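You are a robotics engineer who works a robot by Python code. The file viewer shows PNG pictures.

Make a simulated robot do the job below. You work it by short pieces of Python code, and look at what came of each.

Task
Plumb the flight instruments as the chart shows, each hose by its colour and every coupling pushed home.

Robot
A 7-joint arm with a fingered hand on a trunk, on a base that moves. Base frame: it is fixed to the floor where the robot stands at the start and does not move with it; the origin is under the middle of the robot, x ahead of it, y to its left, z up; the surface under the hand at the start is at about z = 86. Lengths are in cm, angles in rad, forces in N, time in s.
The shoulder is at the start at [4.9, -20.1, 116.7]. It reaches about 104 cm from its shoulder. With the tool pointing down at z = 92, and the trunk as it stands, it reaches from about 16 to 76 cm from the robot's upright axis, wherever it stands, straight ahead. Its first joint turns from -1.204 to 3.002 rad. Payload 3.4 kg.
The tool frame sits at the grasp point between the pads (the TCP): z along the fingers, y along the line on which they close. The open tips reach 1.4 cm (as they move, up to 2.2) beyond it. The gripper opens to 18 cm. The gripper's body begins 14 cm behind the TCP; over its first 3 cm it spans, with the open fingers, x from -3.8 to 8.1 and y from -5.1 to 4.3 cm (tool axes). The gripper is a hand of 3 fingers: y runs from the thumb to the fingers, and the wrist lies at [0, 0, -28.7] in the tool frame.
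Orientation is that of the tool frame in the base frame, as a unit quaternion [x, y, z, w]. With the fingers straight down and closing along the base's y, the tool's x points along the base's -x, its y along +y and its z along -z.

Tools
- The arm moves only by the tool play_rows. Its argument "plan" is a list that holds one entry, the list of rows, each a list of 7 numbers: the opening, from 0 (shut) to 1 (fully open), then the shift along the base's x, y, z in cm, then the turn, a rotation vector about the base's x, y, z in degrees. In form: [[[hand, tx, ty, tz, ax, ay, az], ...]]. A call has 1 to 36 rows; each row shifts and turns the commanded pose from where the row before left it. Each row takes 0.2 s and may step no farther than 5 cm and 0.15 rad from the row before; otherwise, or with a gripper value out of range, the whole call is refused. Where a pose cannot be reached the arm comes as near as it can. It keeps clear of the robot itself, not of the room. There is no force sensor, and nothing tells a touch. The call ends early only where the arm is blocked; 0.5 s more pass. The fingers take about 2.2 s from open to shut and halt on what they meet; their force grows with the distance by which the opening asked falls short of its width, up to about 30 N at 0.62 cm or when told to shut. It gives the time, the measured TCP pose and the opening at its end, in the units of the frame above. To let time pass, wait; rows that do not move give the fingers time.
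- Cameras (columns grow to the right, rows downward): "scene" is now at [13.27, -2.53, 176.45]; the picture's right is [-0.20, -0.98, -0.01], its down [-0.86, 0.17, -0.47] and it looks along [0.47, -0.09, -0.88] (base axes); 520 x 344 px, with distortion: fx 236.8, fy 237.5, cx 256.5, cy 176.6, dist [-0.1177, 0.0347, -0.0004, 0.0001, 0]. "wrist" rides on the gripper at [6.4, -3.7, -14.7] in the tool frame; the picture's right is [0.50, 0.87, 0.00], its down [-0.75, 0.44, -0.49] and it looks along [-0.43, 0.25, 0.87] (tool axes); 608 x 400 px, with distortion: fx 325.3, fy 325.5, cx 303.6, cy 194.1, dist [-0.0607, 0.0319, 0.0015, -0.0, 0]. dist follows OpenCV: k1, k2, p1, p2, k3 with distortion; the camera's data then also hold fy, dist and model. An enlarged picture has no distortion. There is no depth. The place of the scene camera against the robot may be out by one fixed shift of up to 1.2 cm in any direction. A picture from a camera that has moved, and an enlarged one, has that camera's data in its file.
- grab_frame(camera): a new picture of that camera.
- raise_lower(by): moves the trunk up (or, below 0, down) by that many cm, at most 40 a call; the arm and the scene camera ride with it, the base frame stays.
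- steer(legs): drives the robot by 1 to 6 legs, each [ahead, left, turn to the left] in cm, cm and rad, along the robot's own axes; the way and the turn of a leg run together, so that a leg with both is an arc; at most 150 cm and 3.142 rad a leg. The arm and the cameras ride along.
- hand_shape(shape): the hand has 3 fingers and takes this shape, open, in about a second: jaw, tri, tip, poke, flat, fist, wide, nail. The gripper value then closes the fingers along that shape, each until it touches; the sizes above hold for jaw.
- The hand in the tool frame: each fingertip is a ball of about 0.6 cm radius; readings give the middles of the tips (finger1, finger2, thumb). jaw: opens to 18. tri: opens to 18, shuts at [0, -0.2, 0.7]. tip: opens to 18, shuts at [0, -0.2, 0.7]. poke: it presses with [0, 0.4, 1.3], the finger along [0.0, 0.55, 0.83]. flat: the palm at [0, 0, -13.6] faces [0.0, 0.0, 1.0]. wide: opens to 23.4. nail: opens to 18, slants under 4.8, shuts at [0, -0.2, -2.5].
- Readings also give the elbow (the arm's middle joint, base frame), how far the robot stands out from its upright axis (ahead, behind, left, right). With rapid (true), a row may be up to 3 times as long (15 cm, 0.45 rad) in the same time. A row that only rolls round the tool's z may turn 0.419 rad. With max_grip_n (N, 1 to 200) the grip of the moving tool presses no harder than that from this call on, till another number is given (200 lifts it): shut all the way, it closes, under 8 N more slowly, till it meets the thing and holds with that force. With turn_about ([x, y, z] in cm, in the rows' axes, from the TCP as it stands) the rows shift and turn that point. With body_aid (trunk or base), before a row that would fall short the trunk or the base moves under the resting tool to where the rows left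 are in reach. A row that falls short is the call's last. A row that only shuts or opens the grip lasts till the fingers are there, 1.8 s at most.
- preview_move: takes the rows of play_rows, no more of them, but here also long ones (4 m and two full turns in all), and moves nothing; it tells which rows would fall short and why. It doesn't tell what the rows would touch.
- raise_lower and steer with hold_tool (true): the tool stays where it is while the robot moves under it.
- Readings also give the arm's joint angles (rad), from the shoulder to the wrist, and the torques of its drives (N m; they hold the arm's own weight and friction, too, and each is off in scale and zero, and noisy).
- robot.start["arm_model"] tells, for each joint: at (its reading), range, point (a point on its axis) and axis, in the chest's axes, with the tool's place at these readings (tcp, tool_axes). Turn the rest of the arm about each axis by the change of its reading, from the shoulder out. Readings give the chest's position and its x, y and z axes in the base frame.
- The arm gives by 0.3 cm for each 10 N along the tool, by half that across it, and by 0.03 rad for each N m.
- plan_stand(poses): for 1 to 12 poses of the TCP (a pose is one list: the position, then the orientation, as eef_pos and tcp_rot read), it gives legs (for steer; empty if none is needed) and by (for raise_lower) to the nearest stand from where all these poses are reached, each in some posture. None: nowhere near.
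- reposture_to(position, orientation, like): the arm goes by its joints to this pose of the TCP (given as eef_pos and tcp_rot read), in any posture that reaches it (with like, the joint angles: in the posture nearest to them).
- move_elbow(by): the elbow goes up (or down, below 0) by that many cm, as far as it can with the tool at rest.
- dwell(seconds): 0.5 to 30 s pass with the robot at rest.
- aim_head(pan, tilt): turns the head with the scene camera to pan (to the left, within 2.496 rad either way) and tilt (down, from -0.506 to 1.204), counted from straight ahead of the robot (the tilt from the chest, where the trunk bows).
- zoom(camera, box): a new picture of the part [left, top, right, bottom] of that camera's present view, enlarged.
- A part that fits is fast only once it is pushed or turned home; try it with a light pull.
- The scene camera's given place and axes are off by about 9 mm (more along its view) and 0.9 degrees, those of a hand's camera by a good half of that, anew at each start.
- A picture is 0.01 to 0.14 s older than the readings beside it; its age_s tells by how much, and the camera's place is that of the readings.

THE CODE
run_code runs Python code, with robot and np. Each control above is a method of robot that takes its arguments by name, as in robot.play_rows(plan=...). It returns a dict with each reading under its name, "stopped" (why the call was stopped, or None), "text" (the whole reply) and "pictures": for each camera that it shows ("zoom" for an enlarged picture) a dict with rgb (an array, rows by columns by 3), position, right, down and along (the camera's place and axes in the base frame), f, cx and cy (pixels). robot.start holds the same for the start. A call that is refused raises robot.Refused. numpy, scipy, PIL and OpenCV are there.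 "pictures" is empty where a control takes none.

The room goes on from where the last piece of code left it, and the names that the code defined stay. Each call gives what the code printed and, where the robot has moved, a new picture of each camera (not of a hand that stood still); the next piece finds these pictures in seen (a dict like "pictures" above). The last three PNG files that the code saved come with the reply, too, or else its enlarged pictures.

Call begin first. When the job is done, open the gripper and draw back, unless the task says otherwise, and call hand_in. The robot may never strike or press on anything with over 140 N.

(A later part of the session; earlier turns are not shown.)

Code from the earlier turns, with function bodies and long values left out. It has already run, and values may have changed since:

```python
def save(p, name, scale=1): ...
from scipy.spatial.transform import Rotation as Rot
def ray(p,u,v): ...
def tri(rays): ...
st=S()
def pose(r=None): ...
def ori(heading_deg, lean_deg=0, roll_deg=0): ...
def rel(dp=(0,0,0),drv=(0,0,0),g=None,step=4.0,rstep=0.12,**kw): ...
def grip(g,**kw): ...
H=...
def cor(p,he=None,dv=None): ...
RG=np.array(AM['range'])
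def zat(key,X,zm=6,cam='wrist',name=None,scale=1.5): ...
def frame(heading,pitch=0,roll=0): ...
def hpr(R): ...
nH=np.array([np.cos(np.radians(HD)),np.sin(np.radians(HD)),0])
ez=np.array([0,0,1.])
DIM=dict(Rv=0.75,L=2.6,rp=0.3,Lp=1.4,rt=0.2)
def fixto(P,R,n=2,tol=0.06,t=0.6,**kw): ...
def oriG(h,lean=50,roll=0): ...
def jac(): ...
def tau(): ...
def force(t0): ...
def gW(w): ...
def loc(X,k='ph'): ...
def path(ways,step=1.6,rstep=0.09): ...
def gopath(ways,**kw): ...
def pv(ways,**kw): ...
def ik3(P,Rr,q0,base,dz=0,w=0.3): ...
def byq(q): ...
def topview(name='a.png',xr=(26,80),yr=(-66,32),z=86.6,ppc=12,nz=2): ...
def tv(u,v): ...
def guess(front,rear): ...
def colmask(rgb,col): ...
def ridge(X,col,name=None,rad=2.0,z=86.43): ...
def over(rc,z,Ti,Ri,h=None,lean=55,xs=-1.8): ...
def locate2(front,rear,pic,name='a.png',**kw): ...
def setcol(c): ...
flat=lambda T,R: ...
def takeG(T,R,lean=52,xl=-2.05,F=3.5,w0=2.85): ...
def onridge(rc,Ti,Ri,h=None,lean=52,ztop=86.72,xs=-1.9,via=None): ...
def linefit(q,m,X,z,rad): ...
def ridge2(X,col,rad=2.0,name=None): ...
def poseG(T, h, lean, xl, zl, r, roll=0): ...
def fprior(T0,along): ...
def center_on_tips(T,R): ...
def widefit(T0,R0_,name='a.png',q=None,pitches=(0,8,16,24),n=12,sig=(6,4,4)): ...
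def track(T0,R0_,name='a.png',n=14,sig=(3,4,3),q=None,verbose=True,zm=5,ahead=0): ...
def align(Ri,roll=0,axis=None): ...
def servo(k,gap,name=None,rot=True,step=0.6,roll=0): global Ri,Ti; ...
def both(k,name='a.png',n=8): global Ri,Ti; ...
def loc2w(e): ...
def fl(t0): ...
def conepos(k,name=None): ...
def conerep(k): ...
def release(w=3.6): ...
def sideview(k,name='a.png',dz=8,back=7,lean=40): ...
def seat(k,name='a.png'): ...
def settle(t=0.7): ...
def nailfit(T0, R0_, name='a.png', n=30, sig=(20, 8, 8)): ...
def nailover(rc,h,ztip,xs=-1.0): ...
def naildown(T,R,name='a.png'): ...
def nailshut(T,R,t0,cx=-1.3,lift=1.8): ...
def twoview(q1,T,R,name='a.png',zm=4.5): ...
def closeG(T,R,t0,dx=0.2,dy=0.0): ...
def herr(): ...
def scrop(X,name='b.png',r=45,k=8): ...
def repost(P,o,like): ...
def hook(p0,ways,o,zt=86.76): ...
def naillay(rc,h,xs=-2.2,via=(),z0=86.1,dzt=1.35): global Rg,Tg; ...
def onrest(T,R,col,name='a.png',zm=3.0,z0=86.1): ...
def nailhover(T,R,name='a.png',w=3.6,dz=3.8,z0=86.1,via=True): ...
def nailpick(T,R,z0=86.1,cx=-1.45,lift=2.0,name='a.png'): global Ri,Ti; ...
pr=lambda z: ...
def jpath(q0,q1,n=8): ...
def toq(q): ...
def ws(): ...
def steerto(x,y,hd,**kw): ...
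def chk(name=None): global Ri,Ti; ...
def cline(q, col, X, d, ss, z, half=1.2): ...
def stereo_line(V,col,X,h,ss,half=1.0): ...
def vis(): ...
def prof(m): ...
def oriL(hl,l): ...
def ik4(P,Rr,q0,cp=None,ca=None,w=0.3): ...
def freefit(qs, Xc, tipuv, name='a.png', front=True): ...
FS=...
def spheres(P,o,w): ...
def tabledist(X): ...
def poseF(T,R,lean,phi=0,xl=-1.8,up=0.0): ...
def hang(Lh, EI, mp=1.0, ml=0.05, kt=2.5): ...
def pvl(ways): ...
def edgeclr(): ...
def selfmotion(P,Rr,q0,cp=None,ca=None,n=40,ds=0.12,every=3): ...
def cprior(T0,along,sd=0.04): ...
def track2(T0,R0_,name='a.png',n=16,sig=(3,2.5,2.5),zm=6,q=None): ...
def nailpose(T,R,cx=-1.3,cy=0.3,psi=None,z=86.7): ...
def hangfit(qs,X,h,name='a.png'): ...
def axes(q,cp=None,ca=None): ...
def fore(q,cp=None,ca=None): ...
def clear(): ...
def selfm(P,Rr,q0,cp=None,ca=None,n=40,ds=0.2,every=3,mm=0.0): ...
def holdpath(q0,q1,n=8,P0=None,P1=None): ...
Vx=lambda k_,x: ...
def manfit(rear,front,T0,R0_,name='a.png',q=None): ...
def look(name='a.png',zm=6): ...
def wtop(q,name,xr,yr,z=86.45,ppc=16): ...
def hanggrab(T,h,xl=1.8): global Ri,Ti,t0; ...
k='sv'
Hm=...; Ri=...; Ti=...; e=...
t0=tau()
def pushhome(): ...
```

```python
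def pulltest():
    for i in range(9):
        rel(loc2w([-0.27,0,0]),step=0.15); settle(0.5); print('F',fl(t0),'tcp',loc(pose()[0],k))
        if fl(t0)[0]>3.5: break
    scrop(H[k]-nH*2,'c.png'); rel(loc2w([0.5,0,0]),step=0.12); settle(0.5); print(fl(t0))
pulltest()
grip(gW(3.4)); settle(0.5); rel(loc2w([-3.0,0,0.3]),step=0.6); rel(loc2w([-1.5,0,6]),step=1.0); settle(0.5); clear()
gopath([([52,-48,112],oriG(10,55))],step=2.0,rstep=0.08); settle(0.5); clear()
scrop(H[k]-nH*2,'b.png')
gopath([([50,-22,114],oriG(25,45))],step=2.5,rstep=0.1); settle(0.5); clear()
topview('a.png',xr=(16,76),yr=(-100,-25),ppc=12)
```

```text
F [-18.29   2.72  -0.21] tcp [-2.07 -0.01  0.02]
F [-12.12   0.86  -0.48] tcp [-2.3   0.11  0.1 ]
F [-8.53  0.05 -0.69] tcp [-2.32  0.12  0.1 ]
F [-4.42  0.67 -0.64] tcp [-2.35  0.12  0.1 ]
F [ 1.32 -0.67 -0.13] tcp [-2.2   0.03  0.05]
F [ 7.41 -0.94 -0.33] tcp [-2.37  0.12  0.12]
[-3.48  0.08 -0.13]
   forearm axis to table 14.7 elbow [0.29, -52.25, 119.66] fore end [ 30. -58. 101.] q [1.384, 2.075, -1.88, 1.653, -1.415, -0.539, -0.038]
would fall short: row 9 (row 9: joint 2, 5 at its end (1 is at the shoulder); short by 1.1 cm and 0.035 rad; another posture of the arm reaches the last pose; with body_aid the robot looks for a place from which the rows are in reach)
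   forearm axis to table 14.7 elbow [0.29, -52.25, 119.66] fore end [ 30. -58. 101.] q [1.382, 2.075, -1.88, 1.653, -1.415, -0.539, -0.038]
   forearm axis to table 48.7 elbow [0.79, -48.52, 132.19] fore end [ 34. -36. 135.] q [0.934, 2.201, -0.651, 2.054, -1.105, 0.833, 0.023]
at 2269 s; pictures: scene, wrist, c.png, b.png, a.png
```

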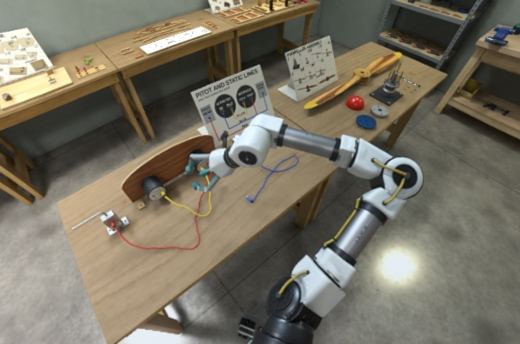

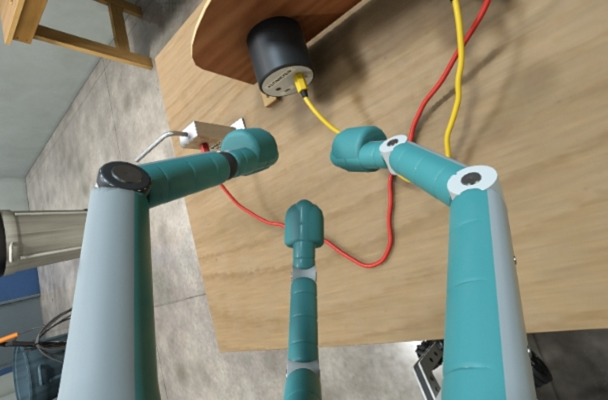

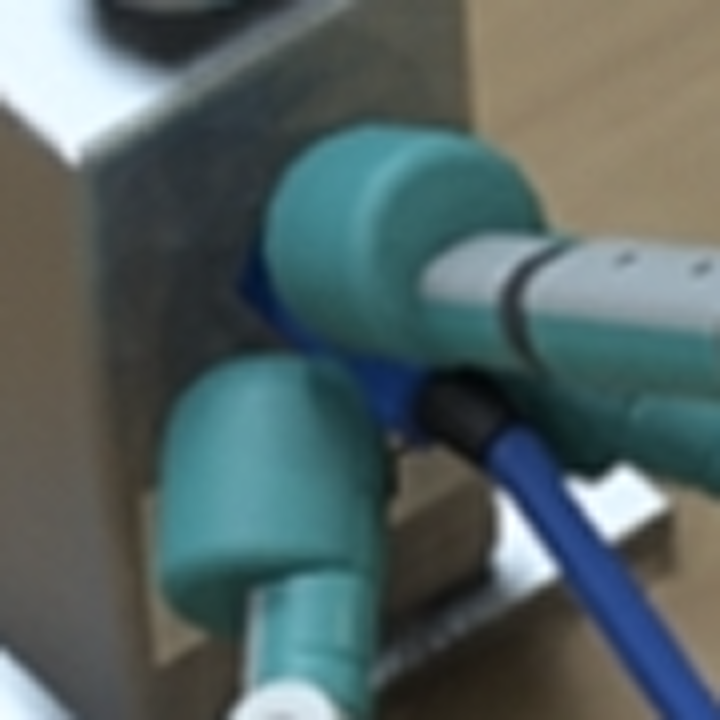

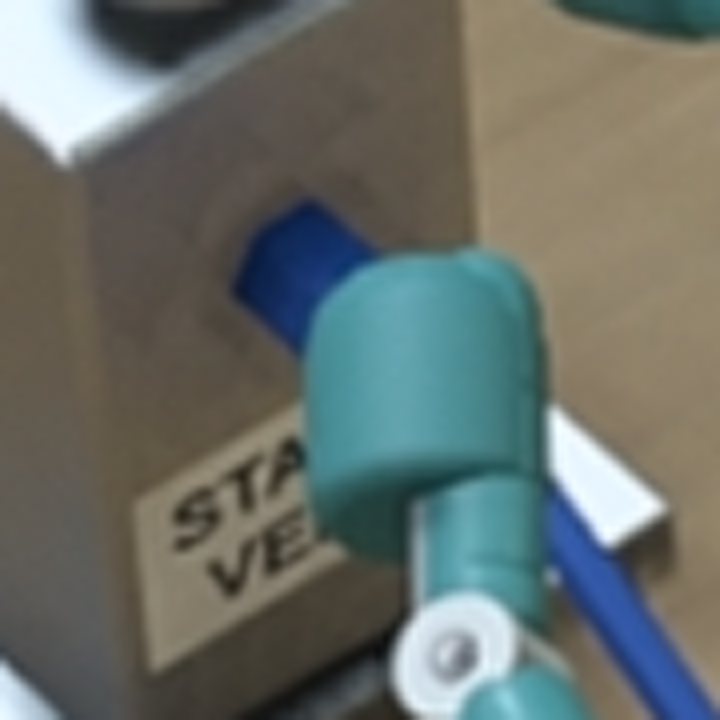

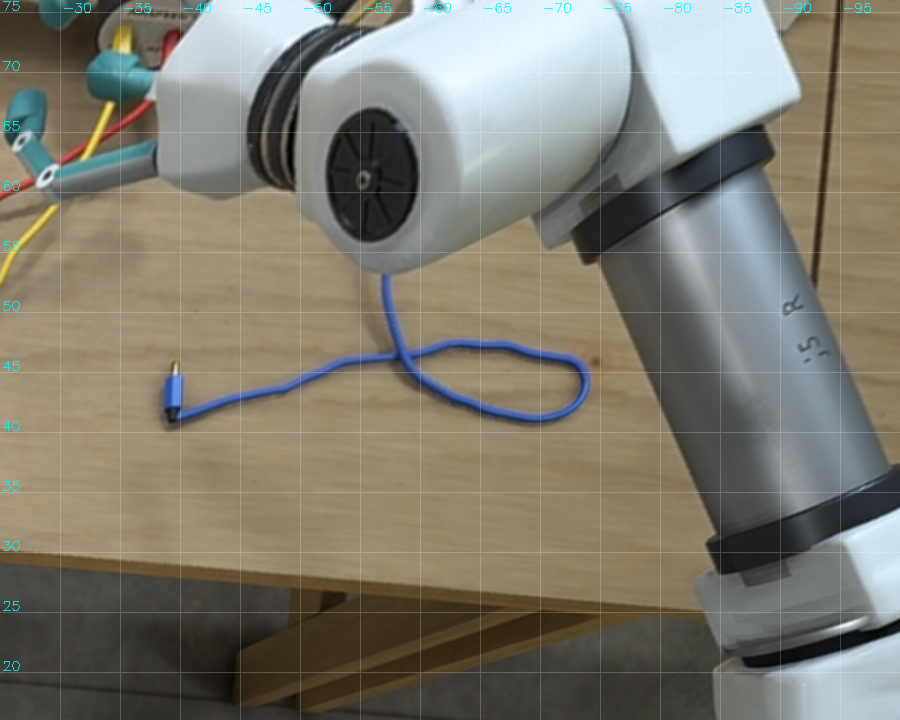

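```python
st.psi=5
T,R=guess(tv(174,376),tv(173,407)); print(T,hpr(R))
Wl=[([46,-32,106],oriG(0,15)),([43,-39,101],ori(50,0)),([43,-39,99],ori(5,0))]
print(pvl(Wl+[([43,-39,84.3],ori(5)),([33,-45,86],ori(18)),([24,-52,84.3],ori(30))]))
for w_ in Wl:
    if not gopath([w_],step=2.5,rstep=0.13): break
settle(0.5); clear()
T,R=nailhover(T,R,via=False); clear()
```

```text
[ 44.67 -39.5   86.75] [-1.85 -0.    0.  ]
every row is in reach
   forearm axis to table 42.1 elbow [9.6, -41.34, 141.19] fore end [ 43. -45. 128.] q [0.319, 2.351, -0.768, 1.717, -0.803, 1.134, 1.447]
plug [ 44.78 -39.19  86.75] [-3.12  0.48 -2.44] sc 4.59 98 med 0.44 inl 0.90 sd [0.01 0.   0.01] [0.23 0.19 0.07]
   forearm axis to table 31.0 elbow [13.72, -43.02, 137.24] fore end [ 43. -45. 117.] q [0.209, 2.217, -0.819, 1.759, -0.904, 0.904, 1.548]
at 2281 s; pictures: scene, wrist, a.png
```

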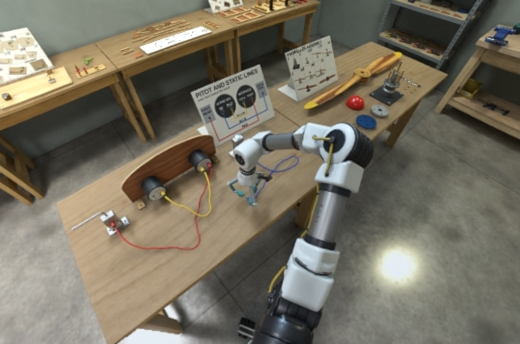

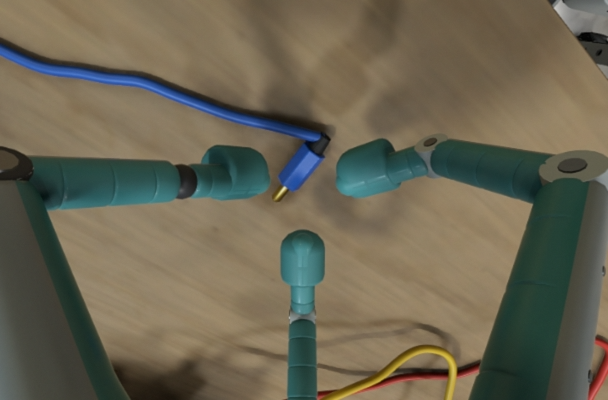

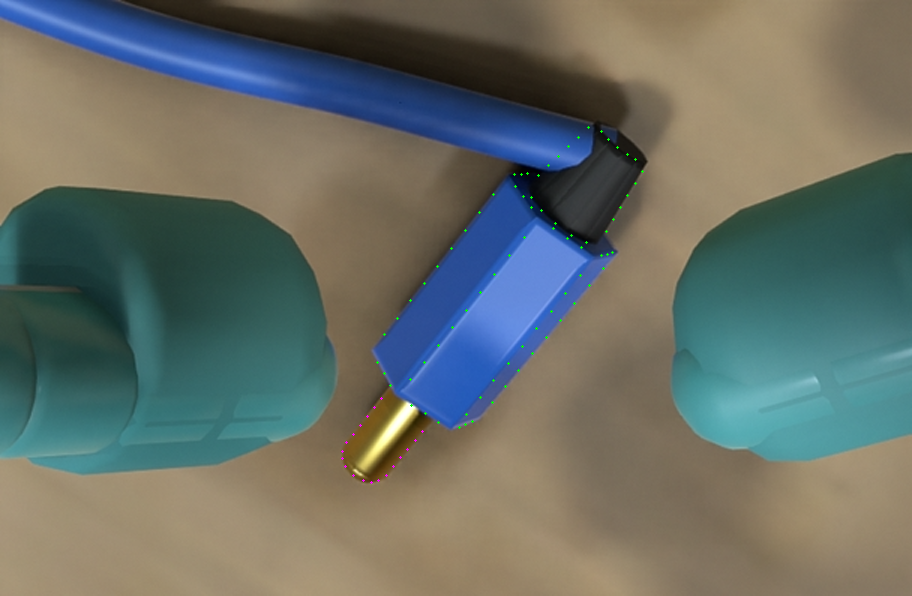

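```python
nailpick(T,R,lift=1.5)
if st.last['grip_width']>1.2:
    Xc=Ti-Ri[:,0]*3.6
    o1=ori(12); o2=ori(25)
    gopath([(np.array([33,-44,88.5])-o1.apply(Xc),o1),(np.array([25,-50,88.0])-o2.apply(Xc),o2),(np.array([21.5,-53,87.2])-o2.apply(Xc),o2)],step=1.2,rstep=0.06); settle(1.0); ws(); clear()
    topview('c.png',xr=(14,74),yr=(-100,-25),ppc=12)
```

```text
plug [ 44.73 -39.07  86.77] [-3.03  0.6  -2.39] sc 4.49 93 med 0.50 inl 0.88 sd [0.01 0.   0.01] [0.24 0.18 0.08]
centre [-1.25  0.5   0.13] [ 0.15  0.11 -0.6 ]
[86.77 86.64 86.73] [ 0.08 -0.9   4.24] [[-3.81, 1.56, 0.11], [0.41, 1.9, -0.05], [-1.4, -1.96, -0.1]]
1.88 [[-2.69, 1.1, 0.2], [-0.61, 1.26, 0.03], [-1.39, -1.13, -0.02]]
w 1.69 Ti [-1.94 -0.34 -2.34] world [ 45.31 -38.79  87.72] [ -3.6   4.3 -41.1] sc 3.61 n 72 inl 0.62 tips [[-3.07, 0.19, 0.72], [-0.92, 0.58, 0.79], [-1.78, -1.25, -0.62]]
w 1.64 [[1.01, 0.71, -2.47], [-1.02, 0.54, -2.53], [-0.01, -1.5, -2.54]] [ 23.12 -52.27  85.17] [0.775, 2.449, -1.592, 1.908, -0.99, 0.808, 0.747] [-4.02, -45.34, 137.52]
   forearm axis to table 29.2 elbow [-4.02, -45.34, 137.52] fore end [ 20. -58. 114.] q [0.775, 2.449, -1.592, 1.908, -0.99, 0.808, 0.747]
at 2302 s; pictures: scene, wrist, a.png, c.png
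```

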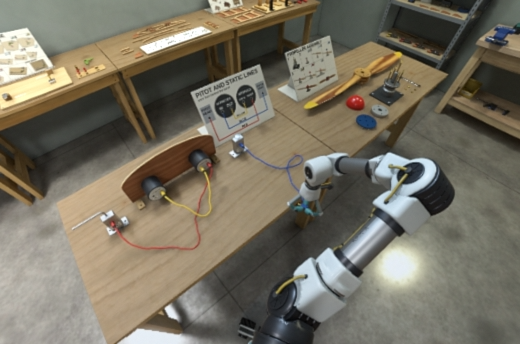

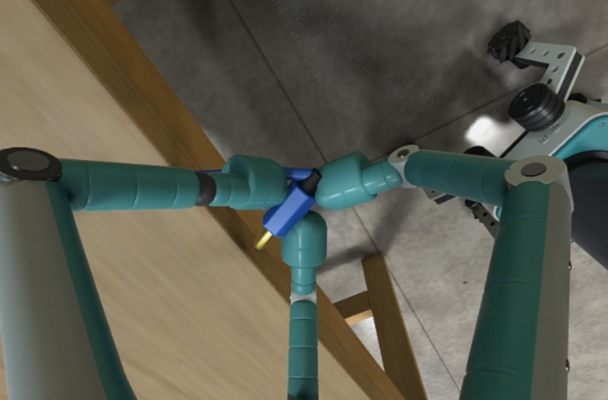

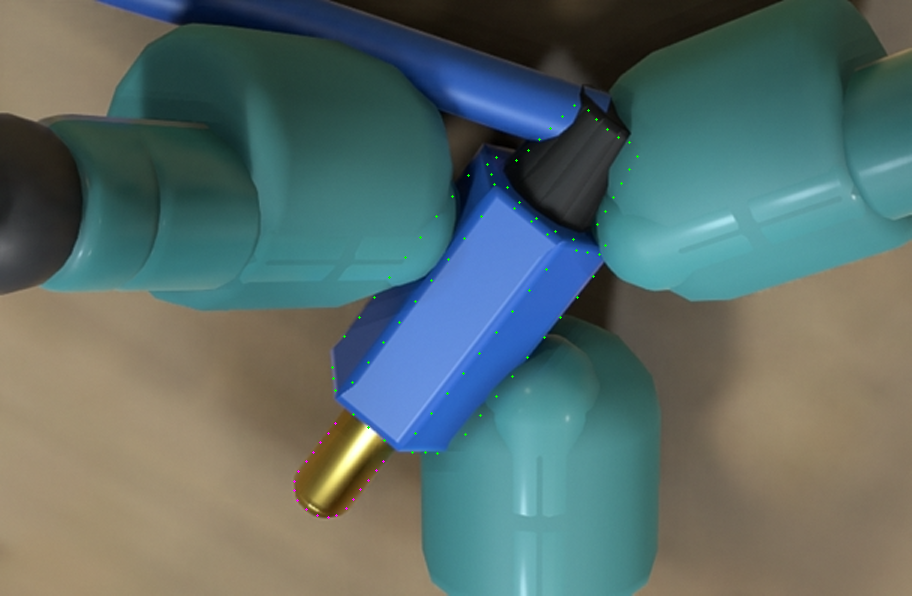

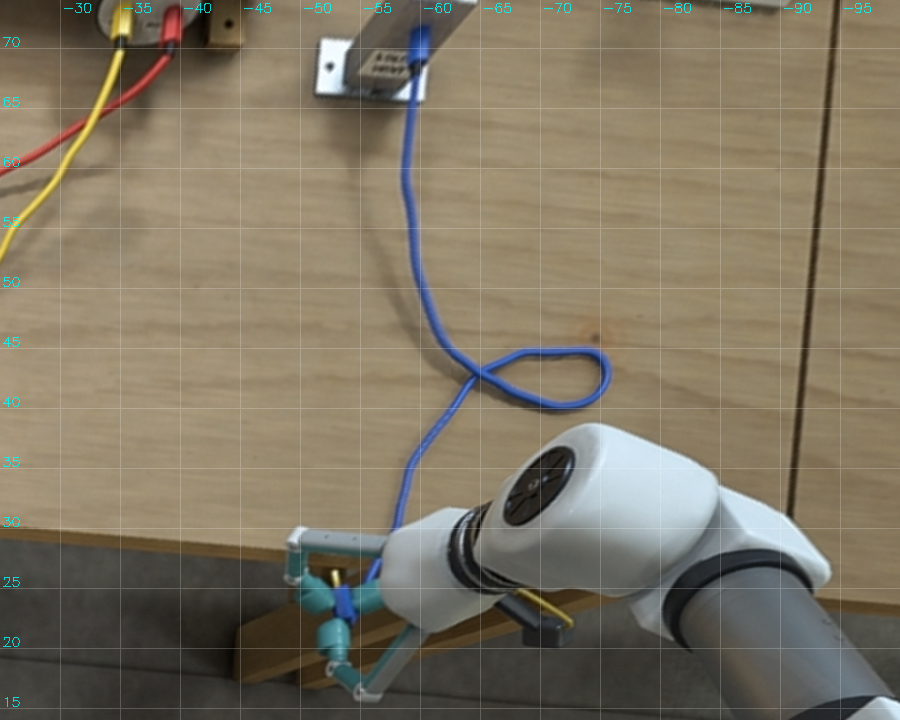

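```python
rel([0,0,-1.2],step=0.4); settle(1.5)
w=st.last['grip_width']
for dw in (0.5,2.0):
    rel(g=gW(w+dw)); settle(1.0)
rel([0,0,5],step=0.8); settle(2.5); q1=cor(zat('g',[23,-52.5,83],3.5)); save(q1,'a.png',1.5); ws()
topview('c.png',xr=(14,74),yr=(-100,-25),ppc=12)
```

```text
w 3.62 [[2.21, 1.17, -2.5], [-2.11, 1.21, -2.58], [0.04, -2.56, -2.46]] [ 22.82 -52.42  88.9 ] [0.764, 2.515, -1.536, 1.913, -0.942, 0.88, 0.712] [-5.39, -43.58, 138.94]
at 2314 s; pictures: scene, wrist, a.png, c.png
```

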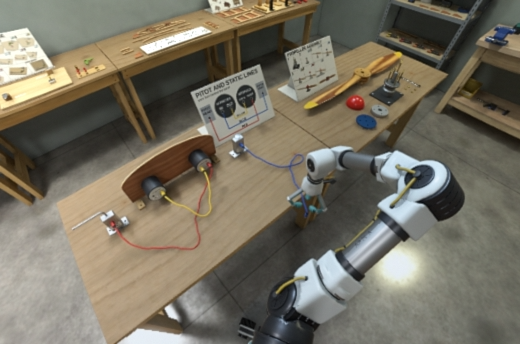

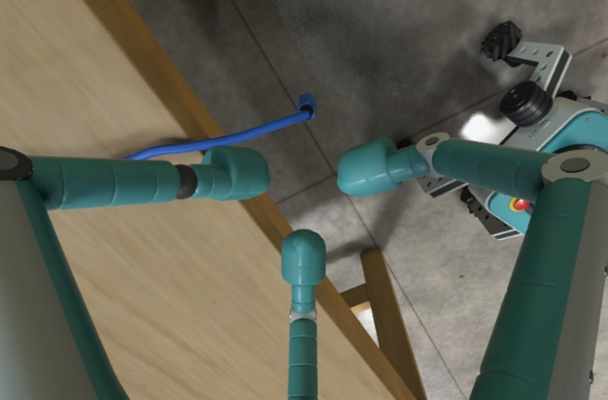

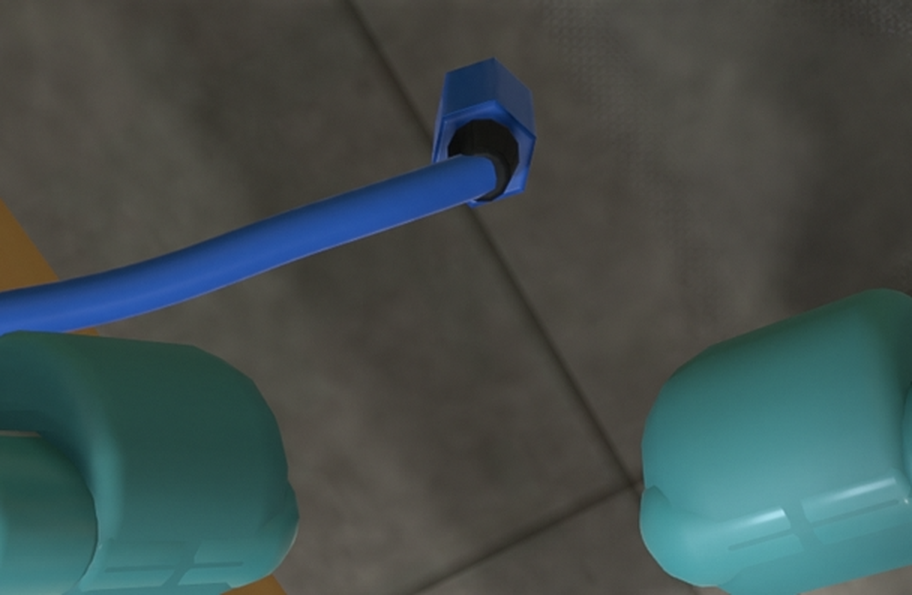

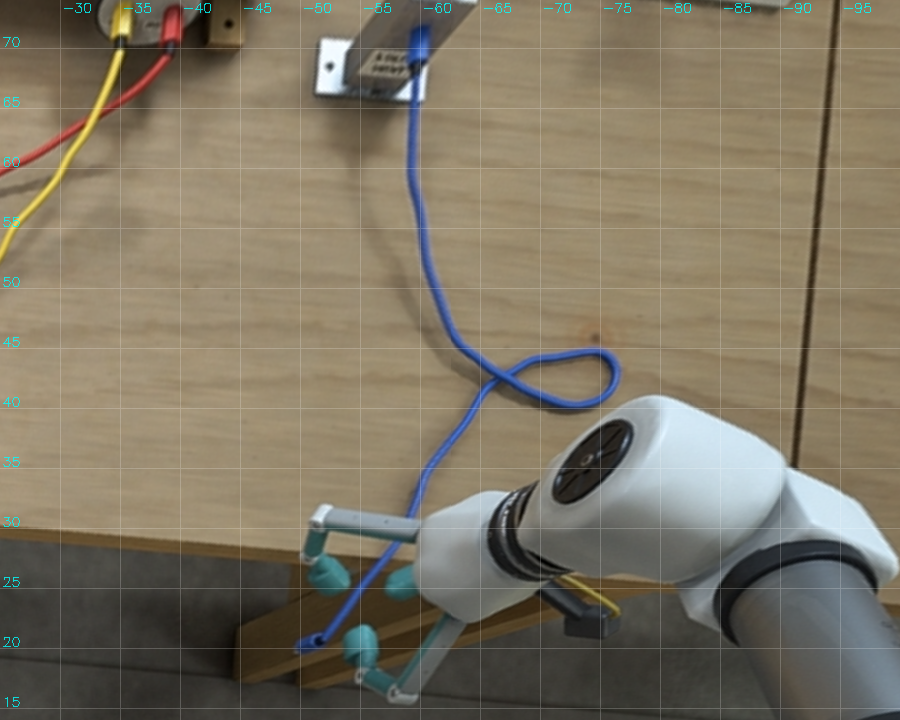

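```python
print(pose())
```

```text
(array([ 22.82, -52.42,  88.9 ]), Rotation.from_matrix(array([[-0.91, -0.42,  0.01],
                            [-0.42,  0.91,  0.  ],
                            [-0.01, -0.  , -1.  ]])))
at 2314 s; pictures: none, as the robot has not moved
```

```python
print(DIM)
save(q1,'a.png',1.5)
```

```text
{'Rv': 0.7499999999999999, 'L': 2.5999999999999996, 'rp': 0.3, 'Lp': 1.4, 'rt': 0.2, 'c0': 0.49494852890979746, 'c1': 0.3525089936717632, 'Lc': 1.000318463235982}
at 2314 s; pictures: a.png
```

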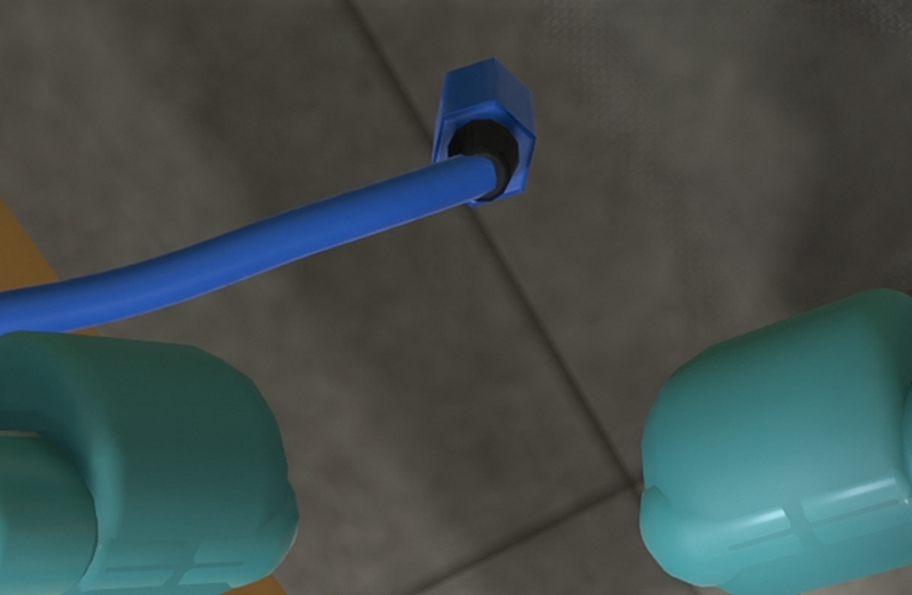

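```python
k='aIN'
rel((0,0,6),step=2); settle(0.5)
st.last=robot.hand_shape(shape='jaw'); st.g=1; grip(gW(3.0),max_grip_n=20)
print(pose()[0], st.last['joint angles'])
P=np.array([22.5,-53.5,94.0])
ways=[(P,ori(90)),(P,ori(160)),(P,oriG(120,-3)),(P,oriG(152,-7))]
rs=path(ways); print(len(rs)); print(robot.preview_move(plan=[[list(map(float,x)) for x in rs[:36]]])['text'][:600])
```

```text
[ 23.05 -52.2   94.87] [0.887, 2.573, -1.414, 1.881, -0.995, 1.11, 0.757]
44
every row is in reach
fingertips at the last pose, as now bent (base frame): [[24.5, -53.8, 93.3], [21.2, -55.3, 93.3], [21.5, -51.8, 93.2]]
at 2319 s; pictures: scene, wrist
```

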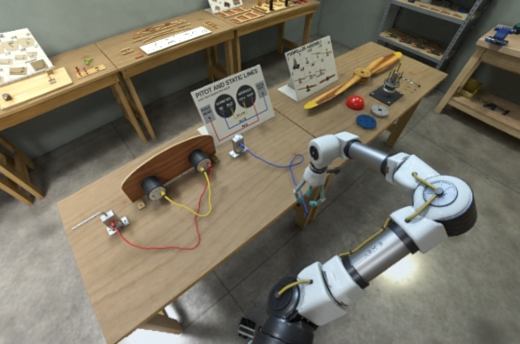

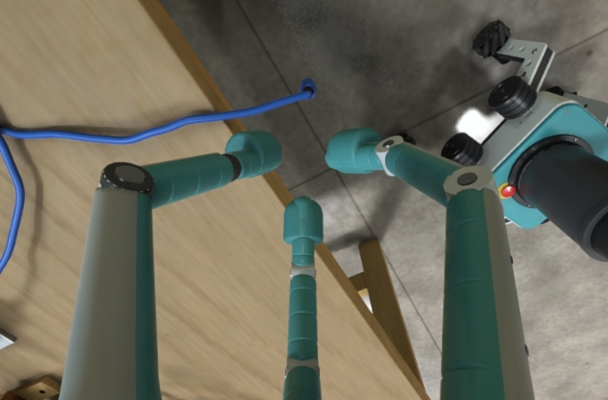

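```python
print(gopath([(P,ori(90)),(P,ori(160))])); settle(0.5); print(st.last['joint angles'])
print(gopath([(P,oriG(120,-3)),(P,oriG(152,-7))])); settle(0.8); print(st.last['joint angles']); clear()
q2=cor(zat('g',[22.5,-53.5,82],3,name='a.png'))
```

```text
True
[1.269, 2.496, -1.396, 1.838, -1.281, 1.408, -1.485]
True
[1.44, 2.548, -1.395, 1.925, -1.408, 1.424, -2.864]
   forearm axis to table 38.3 elbow [-16.26, -46.99, 123.57] fore end [ 18. -58. 123.] q [1.44, 2.548, -1.395, 1.925, -1.408, 1.424, -2.864]
at 2330 s; pictures: scene, wrist, a.png
```

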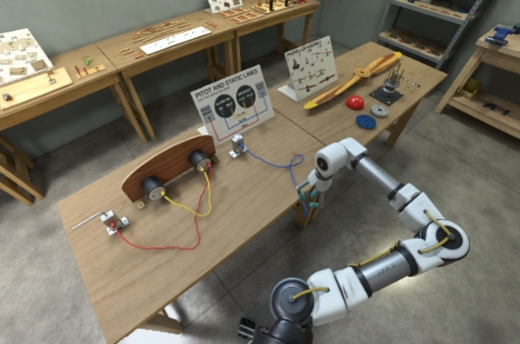

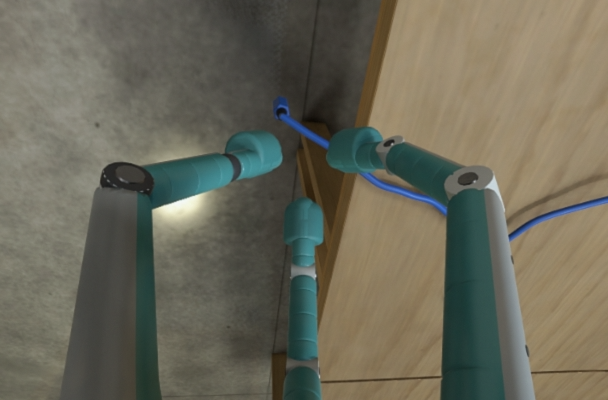

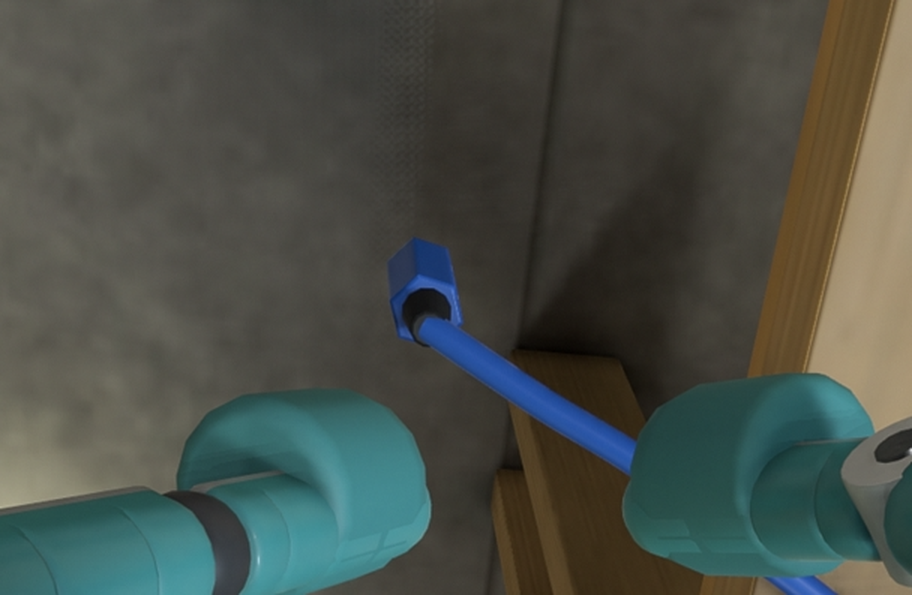

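```python
print(RG)
X,e=tri([ray(q1,482/1.5,177/1.5),ray(q2,428/1.5,329/1.5)]); print(X,e)
h=152
T,R=hangfit([q2],X,h,'a.png')
o=Rot.from_matrix(frame(h,-90))*oriG(0,83)
print((o*pose()[1].inv()).magnitude())
P=T+ez*(1.8+4.5)-o.apply([0,0,0.72])
print(P)
fixto(P,o,1,step=1.0)
q3=cor(zat('g',T+ez*1.5,5))
X,e=tri([ray(q1,482/1.5,177/1.5),ray(q2,428/1.5,329/1.5)])
T,R=hangfit([q3],X,h,'b.png'); print(edgeclr(), st.last['joint angles'])
```

```text
[[-1.15  2.97]
 [-0.4   2.57]
 [-2.57  2.57]
 [ 0.03  2.51]
 [-2.86  2.86]
 [-2.01  2.01]
 [-3.    3.  ]]
[ 21.81 -53.69  82.94] [0.06063802640180264, 0.06063802640180568]
plug [ 21.88 -53.75  79.21] [ 0.  0. -1.] sc 3.71 80 inl 0.86
0.005768743767034035
[ 21.81 -53.71  86.22]
plug [ 21.82 -53.78  79.38] [ 0.   -0.01 -1.  ] sc 3.89 78 inl 0.82
2.36 [1.518, 2.541, -1.592, 1.943, -1.527, 1.299, -2.861]
at 2334 s; pictures: scene, wrist, a.png, b.png
```

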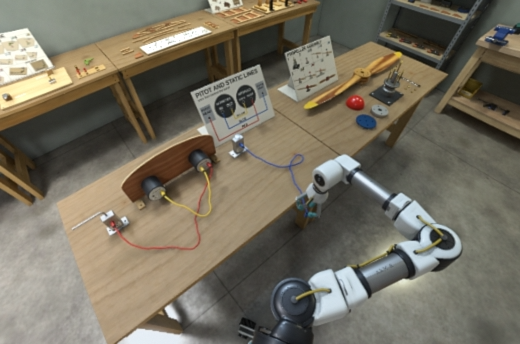

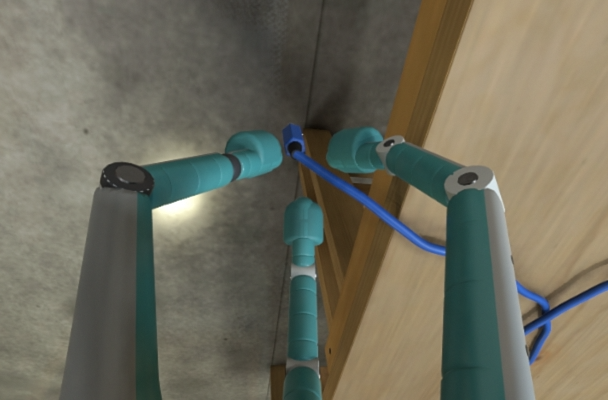

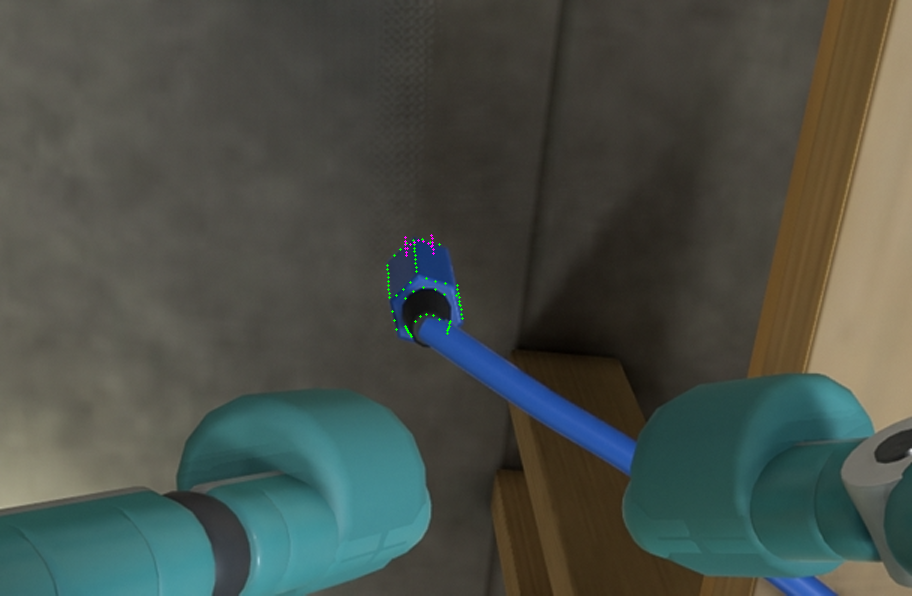

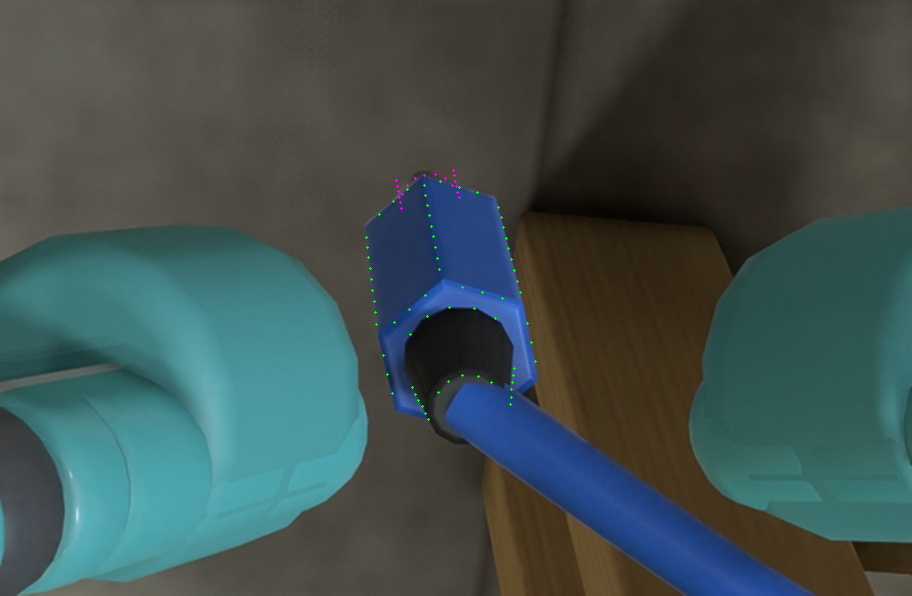

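```python
for hh in (145,152,158,165):
    o=Rot.from_matrix(frame(hh,-90))*oriG(0,83); P=T+ez*1.8-o.apply([0,0,0.72])
    S=spheres(P,o,3.0); print(hh,(tabledist(S)-S[:,3]).min().round(2))
print(FS)
```

```text
145 1.4
152 1.78
158 2.15
165 2.62
[(0, 0.72, 0.6), (0.8, -0.05, 0.95), (1.25, -0.75, 0.95), (1.7, -1.5, 0.55), (2.0, -2.1, 0.6), (2.6, -3.2, 0.55), (3.1, -4.3, 0.55), (3.7, -5.8, 0.55), (4.2, -7.2, 0.8)]
at 2334 s; pictures: none, as the robot has not moved
```

```python
hanggrab(T,152)
print(st.last['joint angles'])
```

```text
F [-0.54 -0.15  1.71]
plug [ 21.79 -53.75  79.45] [-0. -0. -1.] sc 3.95 85 inl 0.78
[[-1.75, -1.85, -0.93], [-1.77, 1.93, -0.99], [-1.41, 0.05, 2.13]] 1.86
[-1.64  0.04  0.07]
0.94 [[-1.93, -0.86, -0.6], [-1.95, 1.05, -0.6], [-1.77, 0.1, 1.0]] [ 0.18 -0.15 -0.45]
t 2346.6 w 0.94 T [0.13 0.21 2.59] lean/side [89.3  0.3] world hpr [ -33.3  -83.4 -177.9] sc 2.47 n 44 inl 0.59 tips [[-1.91, -0.83, -0.25], [-1.92, 1.06, -0.5], [-1.93, 0.32, 1.23]]
[1.55, 2.519, -1.707, 1.939, -1.602, 1.22, -2.838]
at 2347 s; pictures: scene, wrist, b.png, a.png
```

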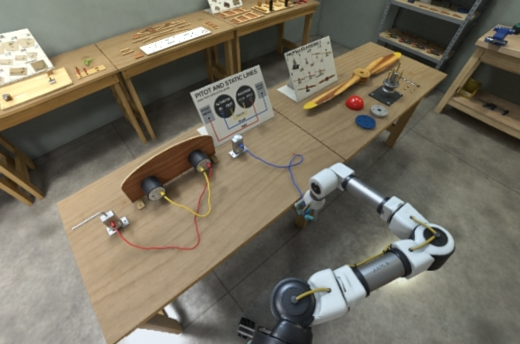

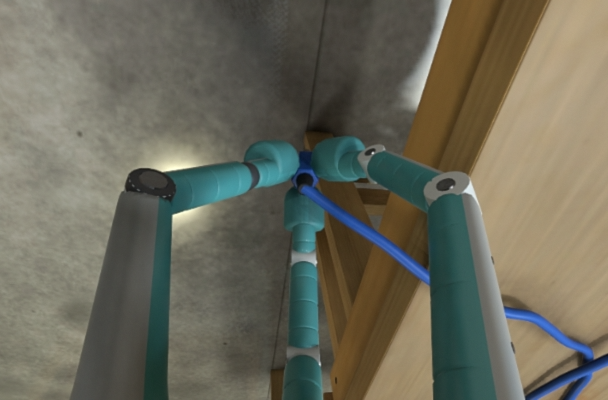

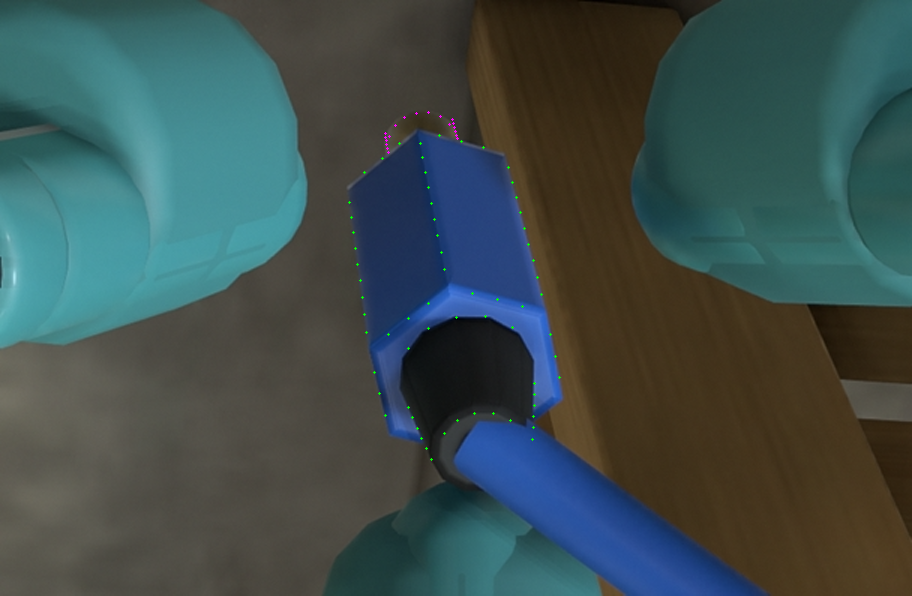

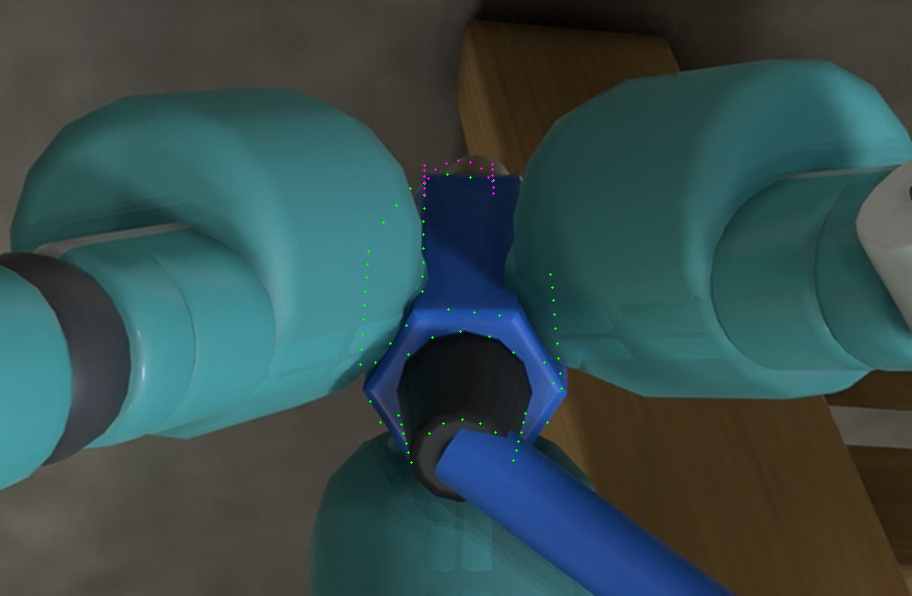

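```python
rel((0,0,3),step=0.6); settle(0.5); grip(0.0,max_grip_n=8); settle(0.6)
Ti,Ri=widefit(Ti,Ri,'a.png',pitches=(-4,0,4))
Ti,Ri=track(Ti,Ri,'b.png')
```

```text
t 2349.7 w 1.00 T [0.02 0.22 2.47] lean/side [89.9 -1.1] world hpr [ -22.6  -82.9 -175.2] sc 2.45 n 42 inl 0.67 tips [[-1.83, -0.87, -0.35], [-1.71, 0.85, -0.37], [-1.8, 0.02, 1.13]]
t 2349.7 w 1.00 T [0.04 0.22 2.45] lean/side [90.1 -1.3] world hpr [ -21.1  -82.7 -175.7] sc 2.75 n 44 inl 0.68 tips [[-1.81, -0.85, -0.38], [-1.69, 0.87, -0.35], [-1.78, -0.01, 1.13]]
at 2350 s; pictures: scene, wrist, a.png, b.png
```

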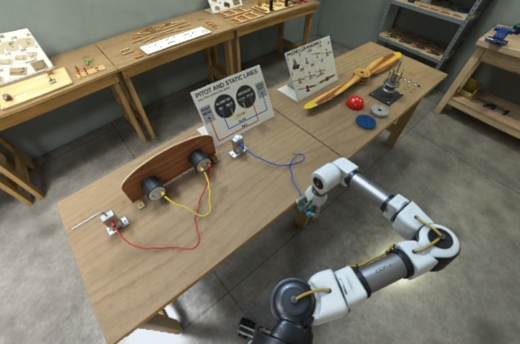

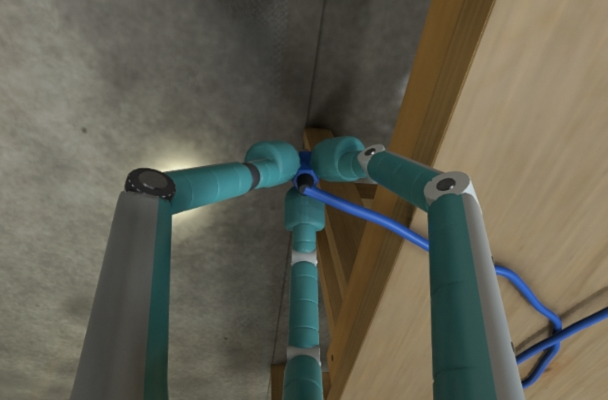

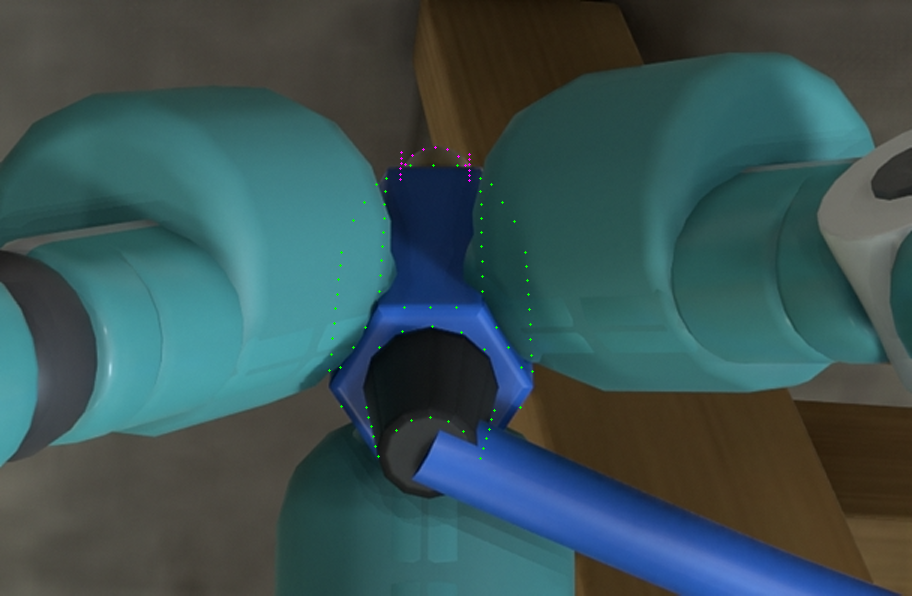

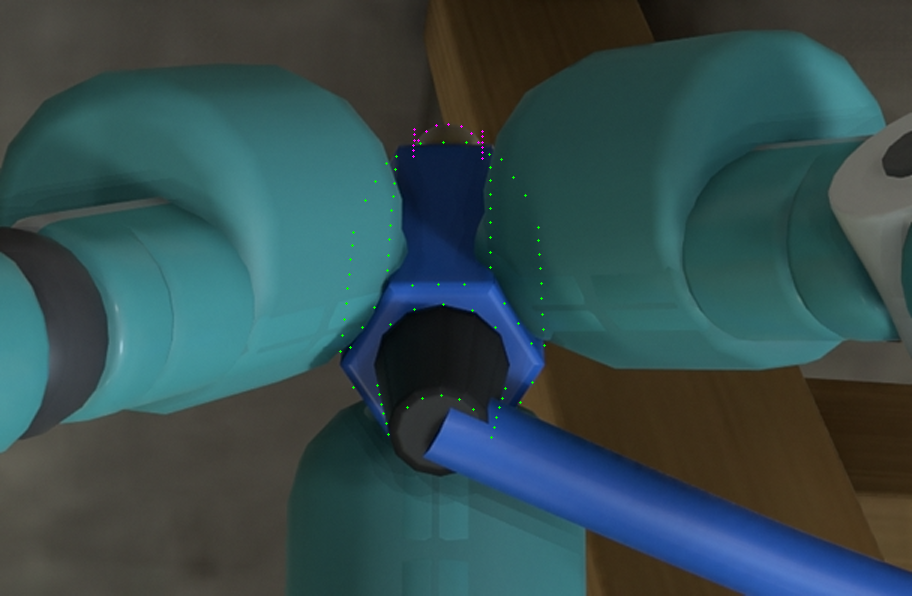

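```python
P0,o0=pose()
print(gopath([(P0+[0,0,10],o0),(np.array([25,-52,101.]),oriG(145,-5))],step=1.0)); settle(0.5)
print(gopath([(np.array([28,-48,103.]),oriG(95,3))],step=1.0,rstep=0.07)); settle(0.8)
Ti,Ri=track(Ti,Ri,'a.png'); clear()
zat('s',[45,-50,90],2.5,'scene',name='b.png')
```

```text
True
True
t 2358.2 w 0.91 T [-0.03  0.02  2.61] lean/side [88.8  0.1] world hpr [ 96.5 -85.9   3.9] sc 2.31 n 42 inl 0.52 tips [[-2.0, -0.9, -0.46], [-1.92, 0.92, -0.47], [-1.87, 0.03, 1.12]]
   forearm axis to table 45.7 elbow [-7.64, -49.09, 128.64] fore end [ 27. -55. 132.] q [1.203, 2.363, -1.091, 1.78, -1.175, 1.635, -1.756]
at 2358 s; pictures: scene, wrist, a.png, b.png
```

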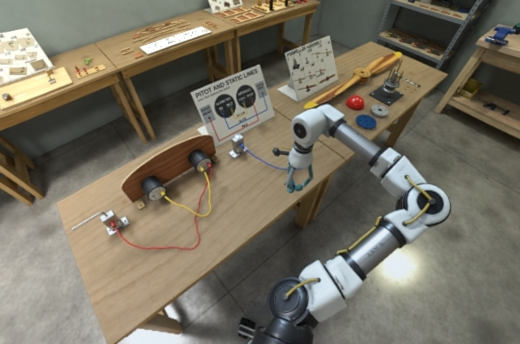

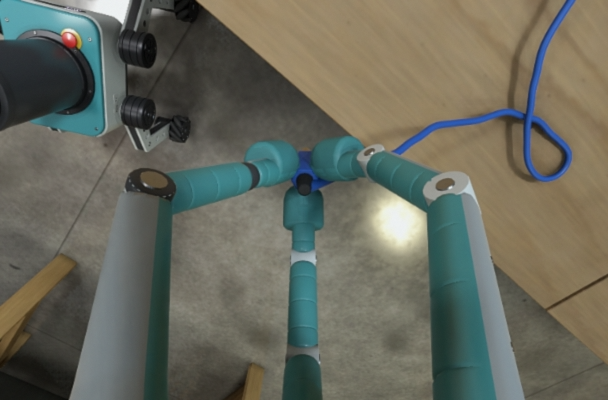

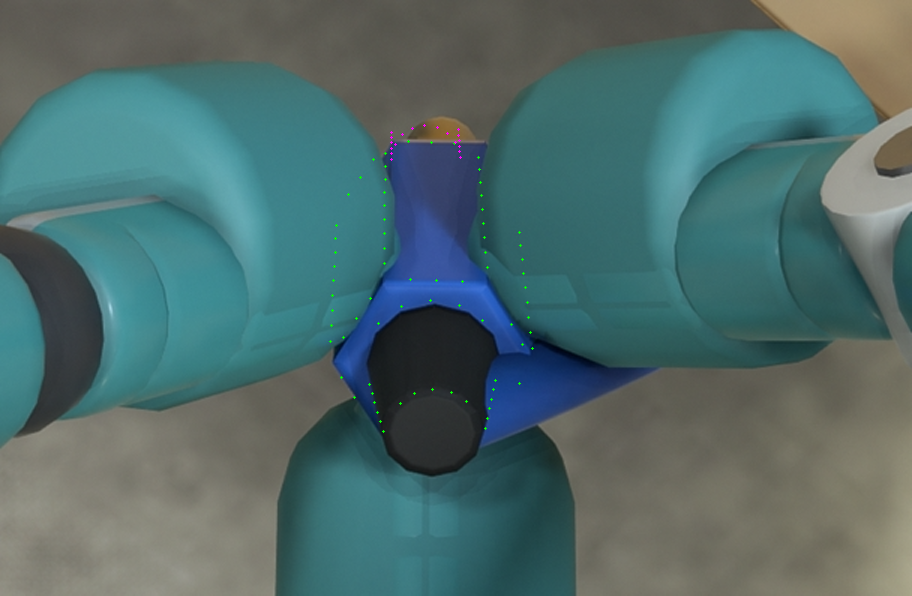

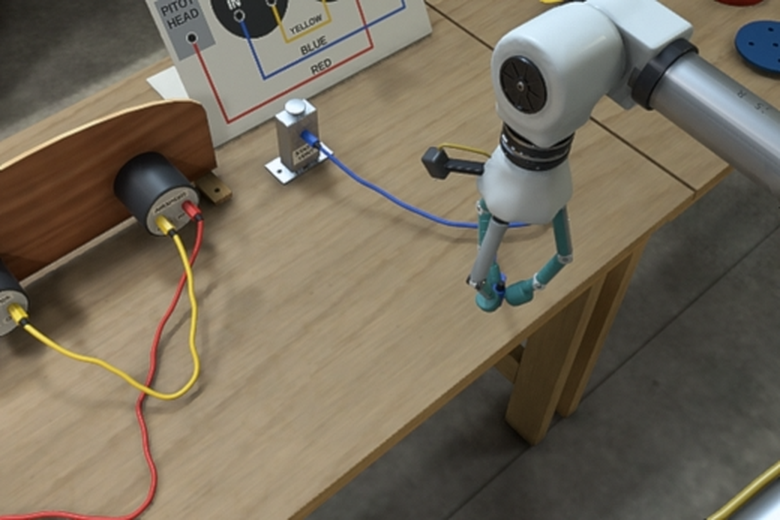

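```python
t0=tau()
print(gopath([(np.array([33,-40,103.]),oriG(45,10))],step=0.8,rstep=0.07)); settle(0.8)
print(st.last['grip_width'],force(t0)); clear()
zat('s',[45,-50,90],2.5,'scene',name='b.png')
```

```text
True
0.91 [-0.    0.47 -2.03]
   forearm axis to table 44.6 elbow [-6.1, -48.16, 131.42] fore end [ 29. -50. 131.] q [1.089, 2.365, -1.044, 1.913, -1.042, 1.386, -0.759]
at 2362 s; pictures: scene, wrist, b.png
```

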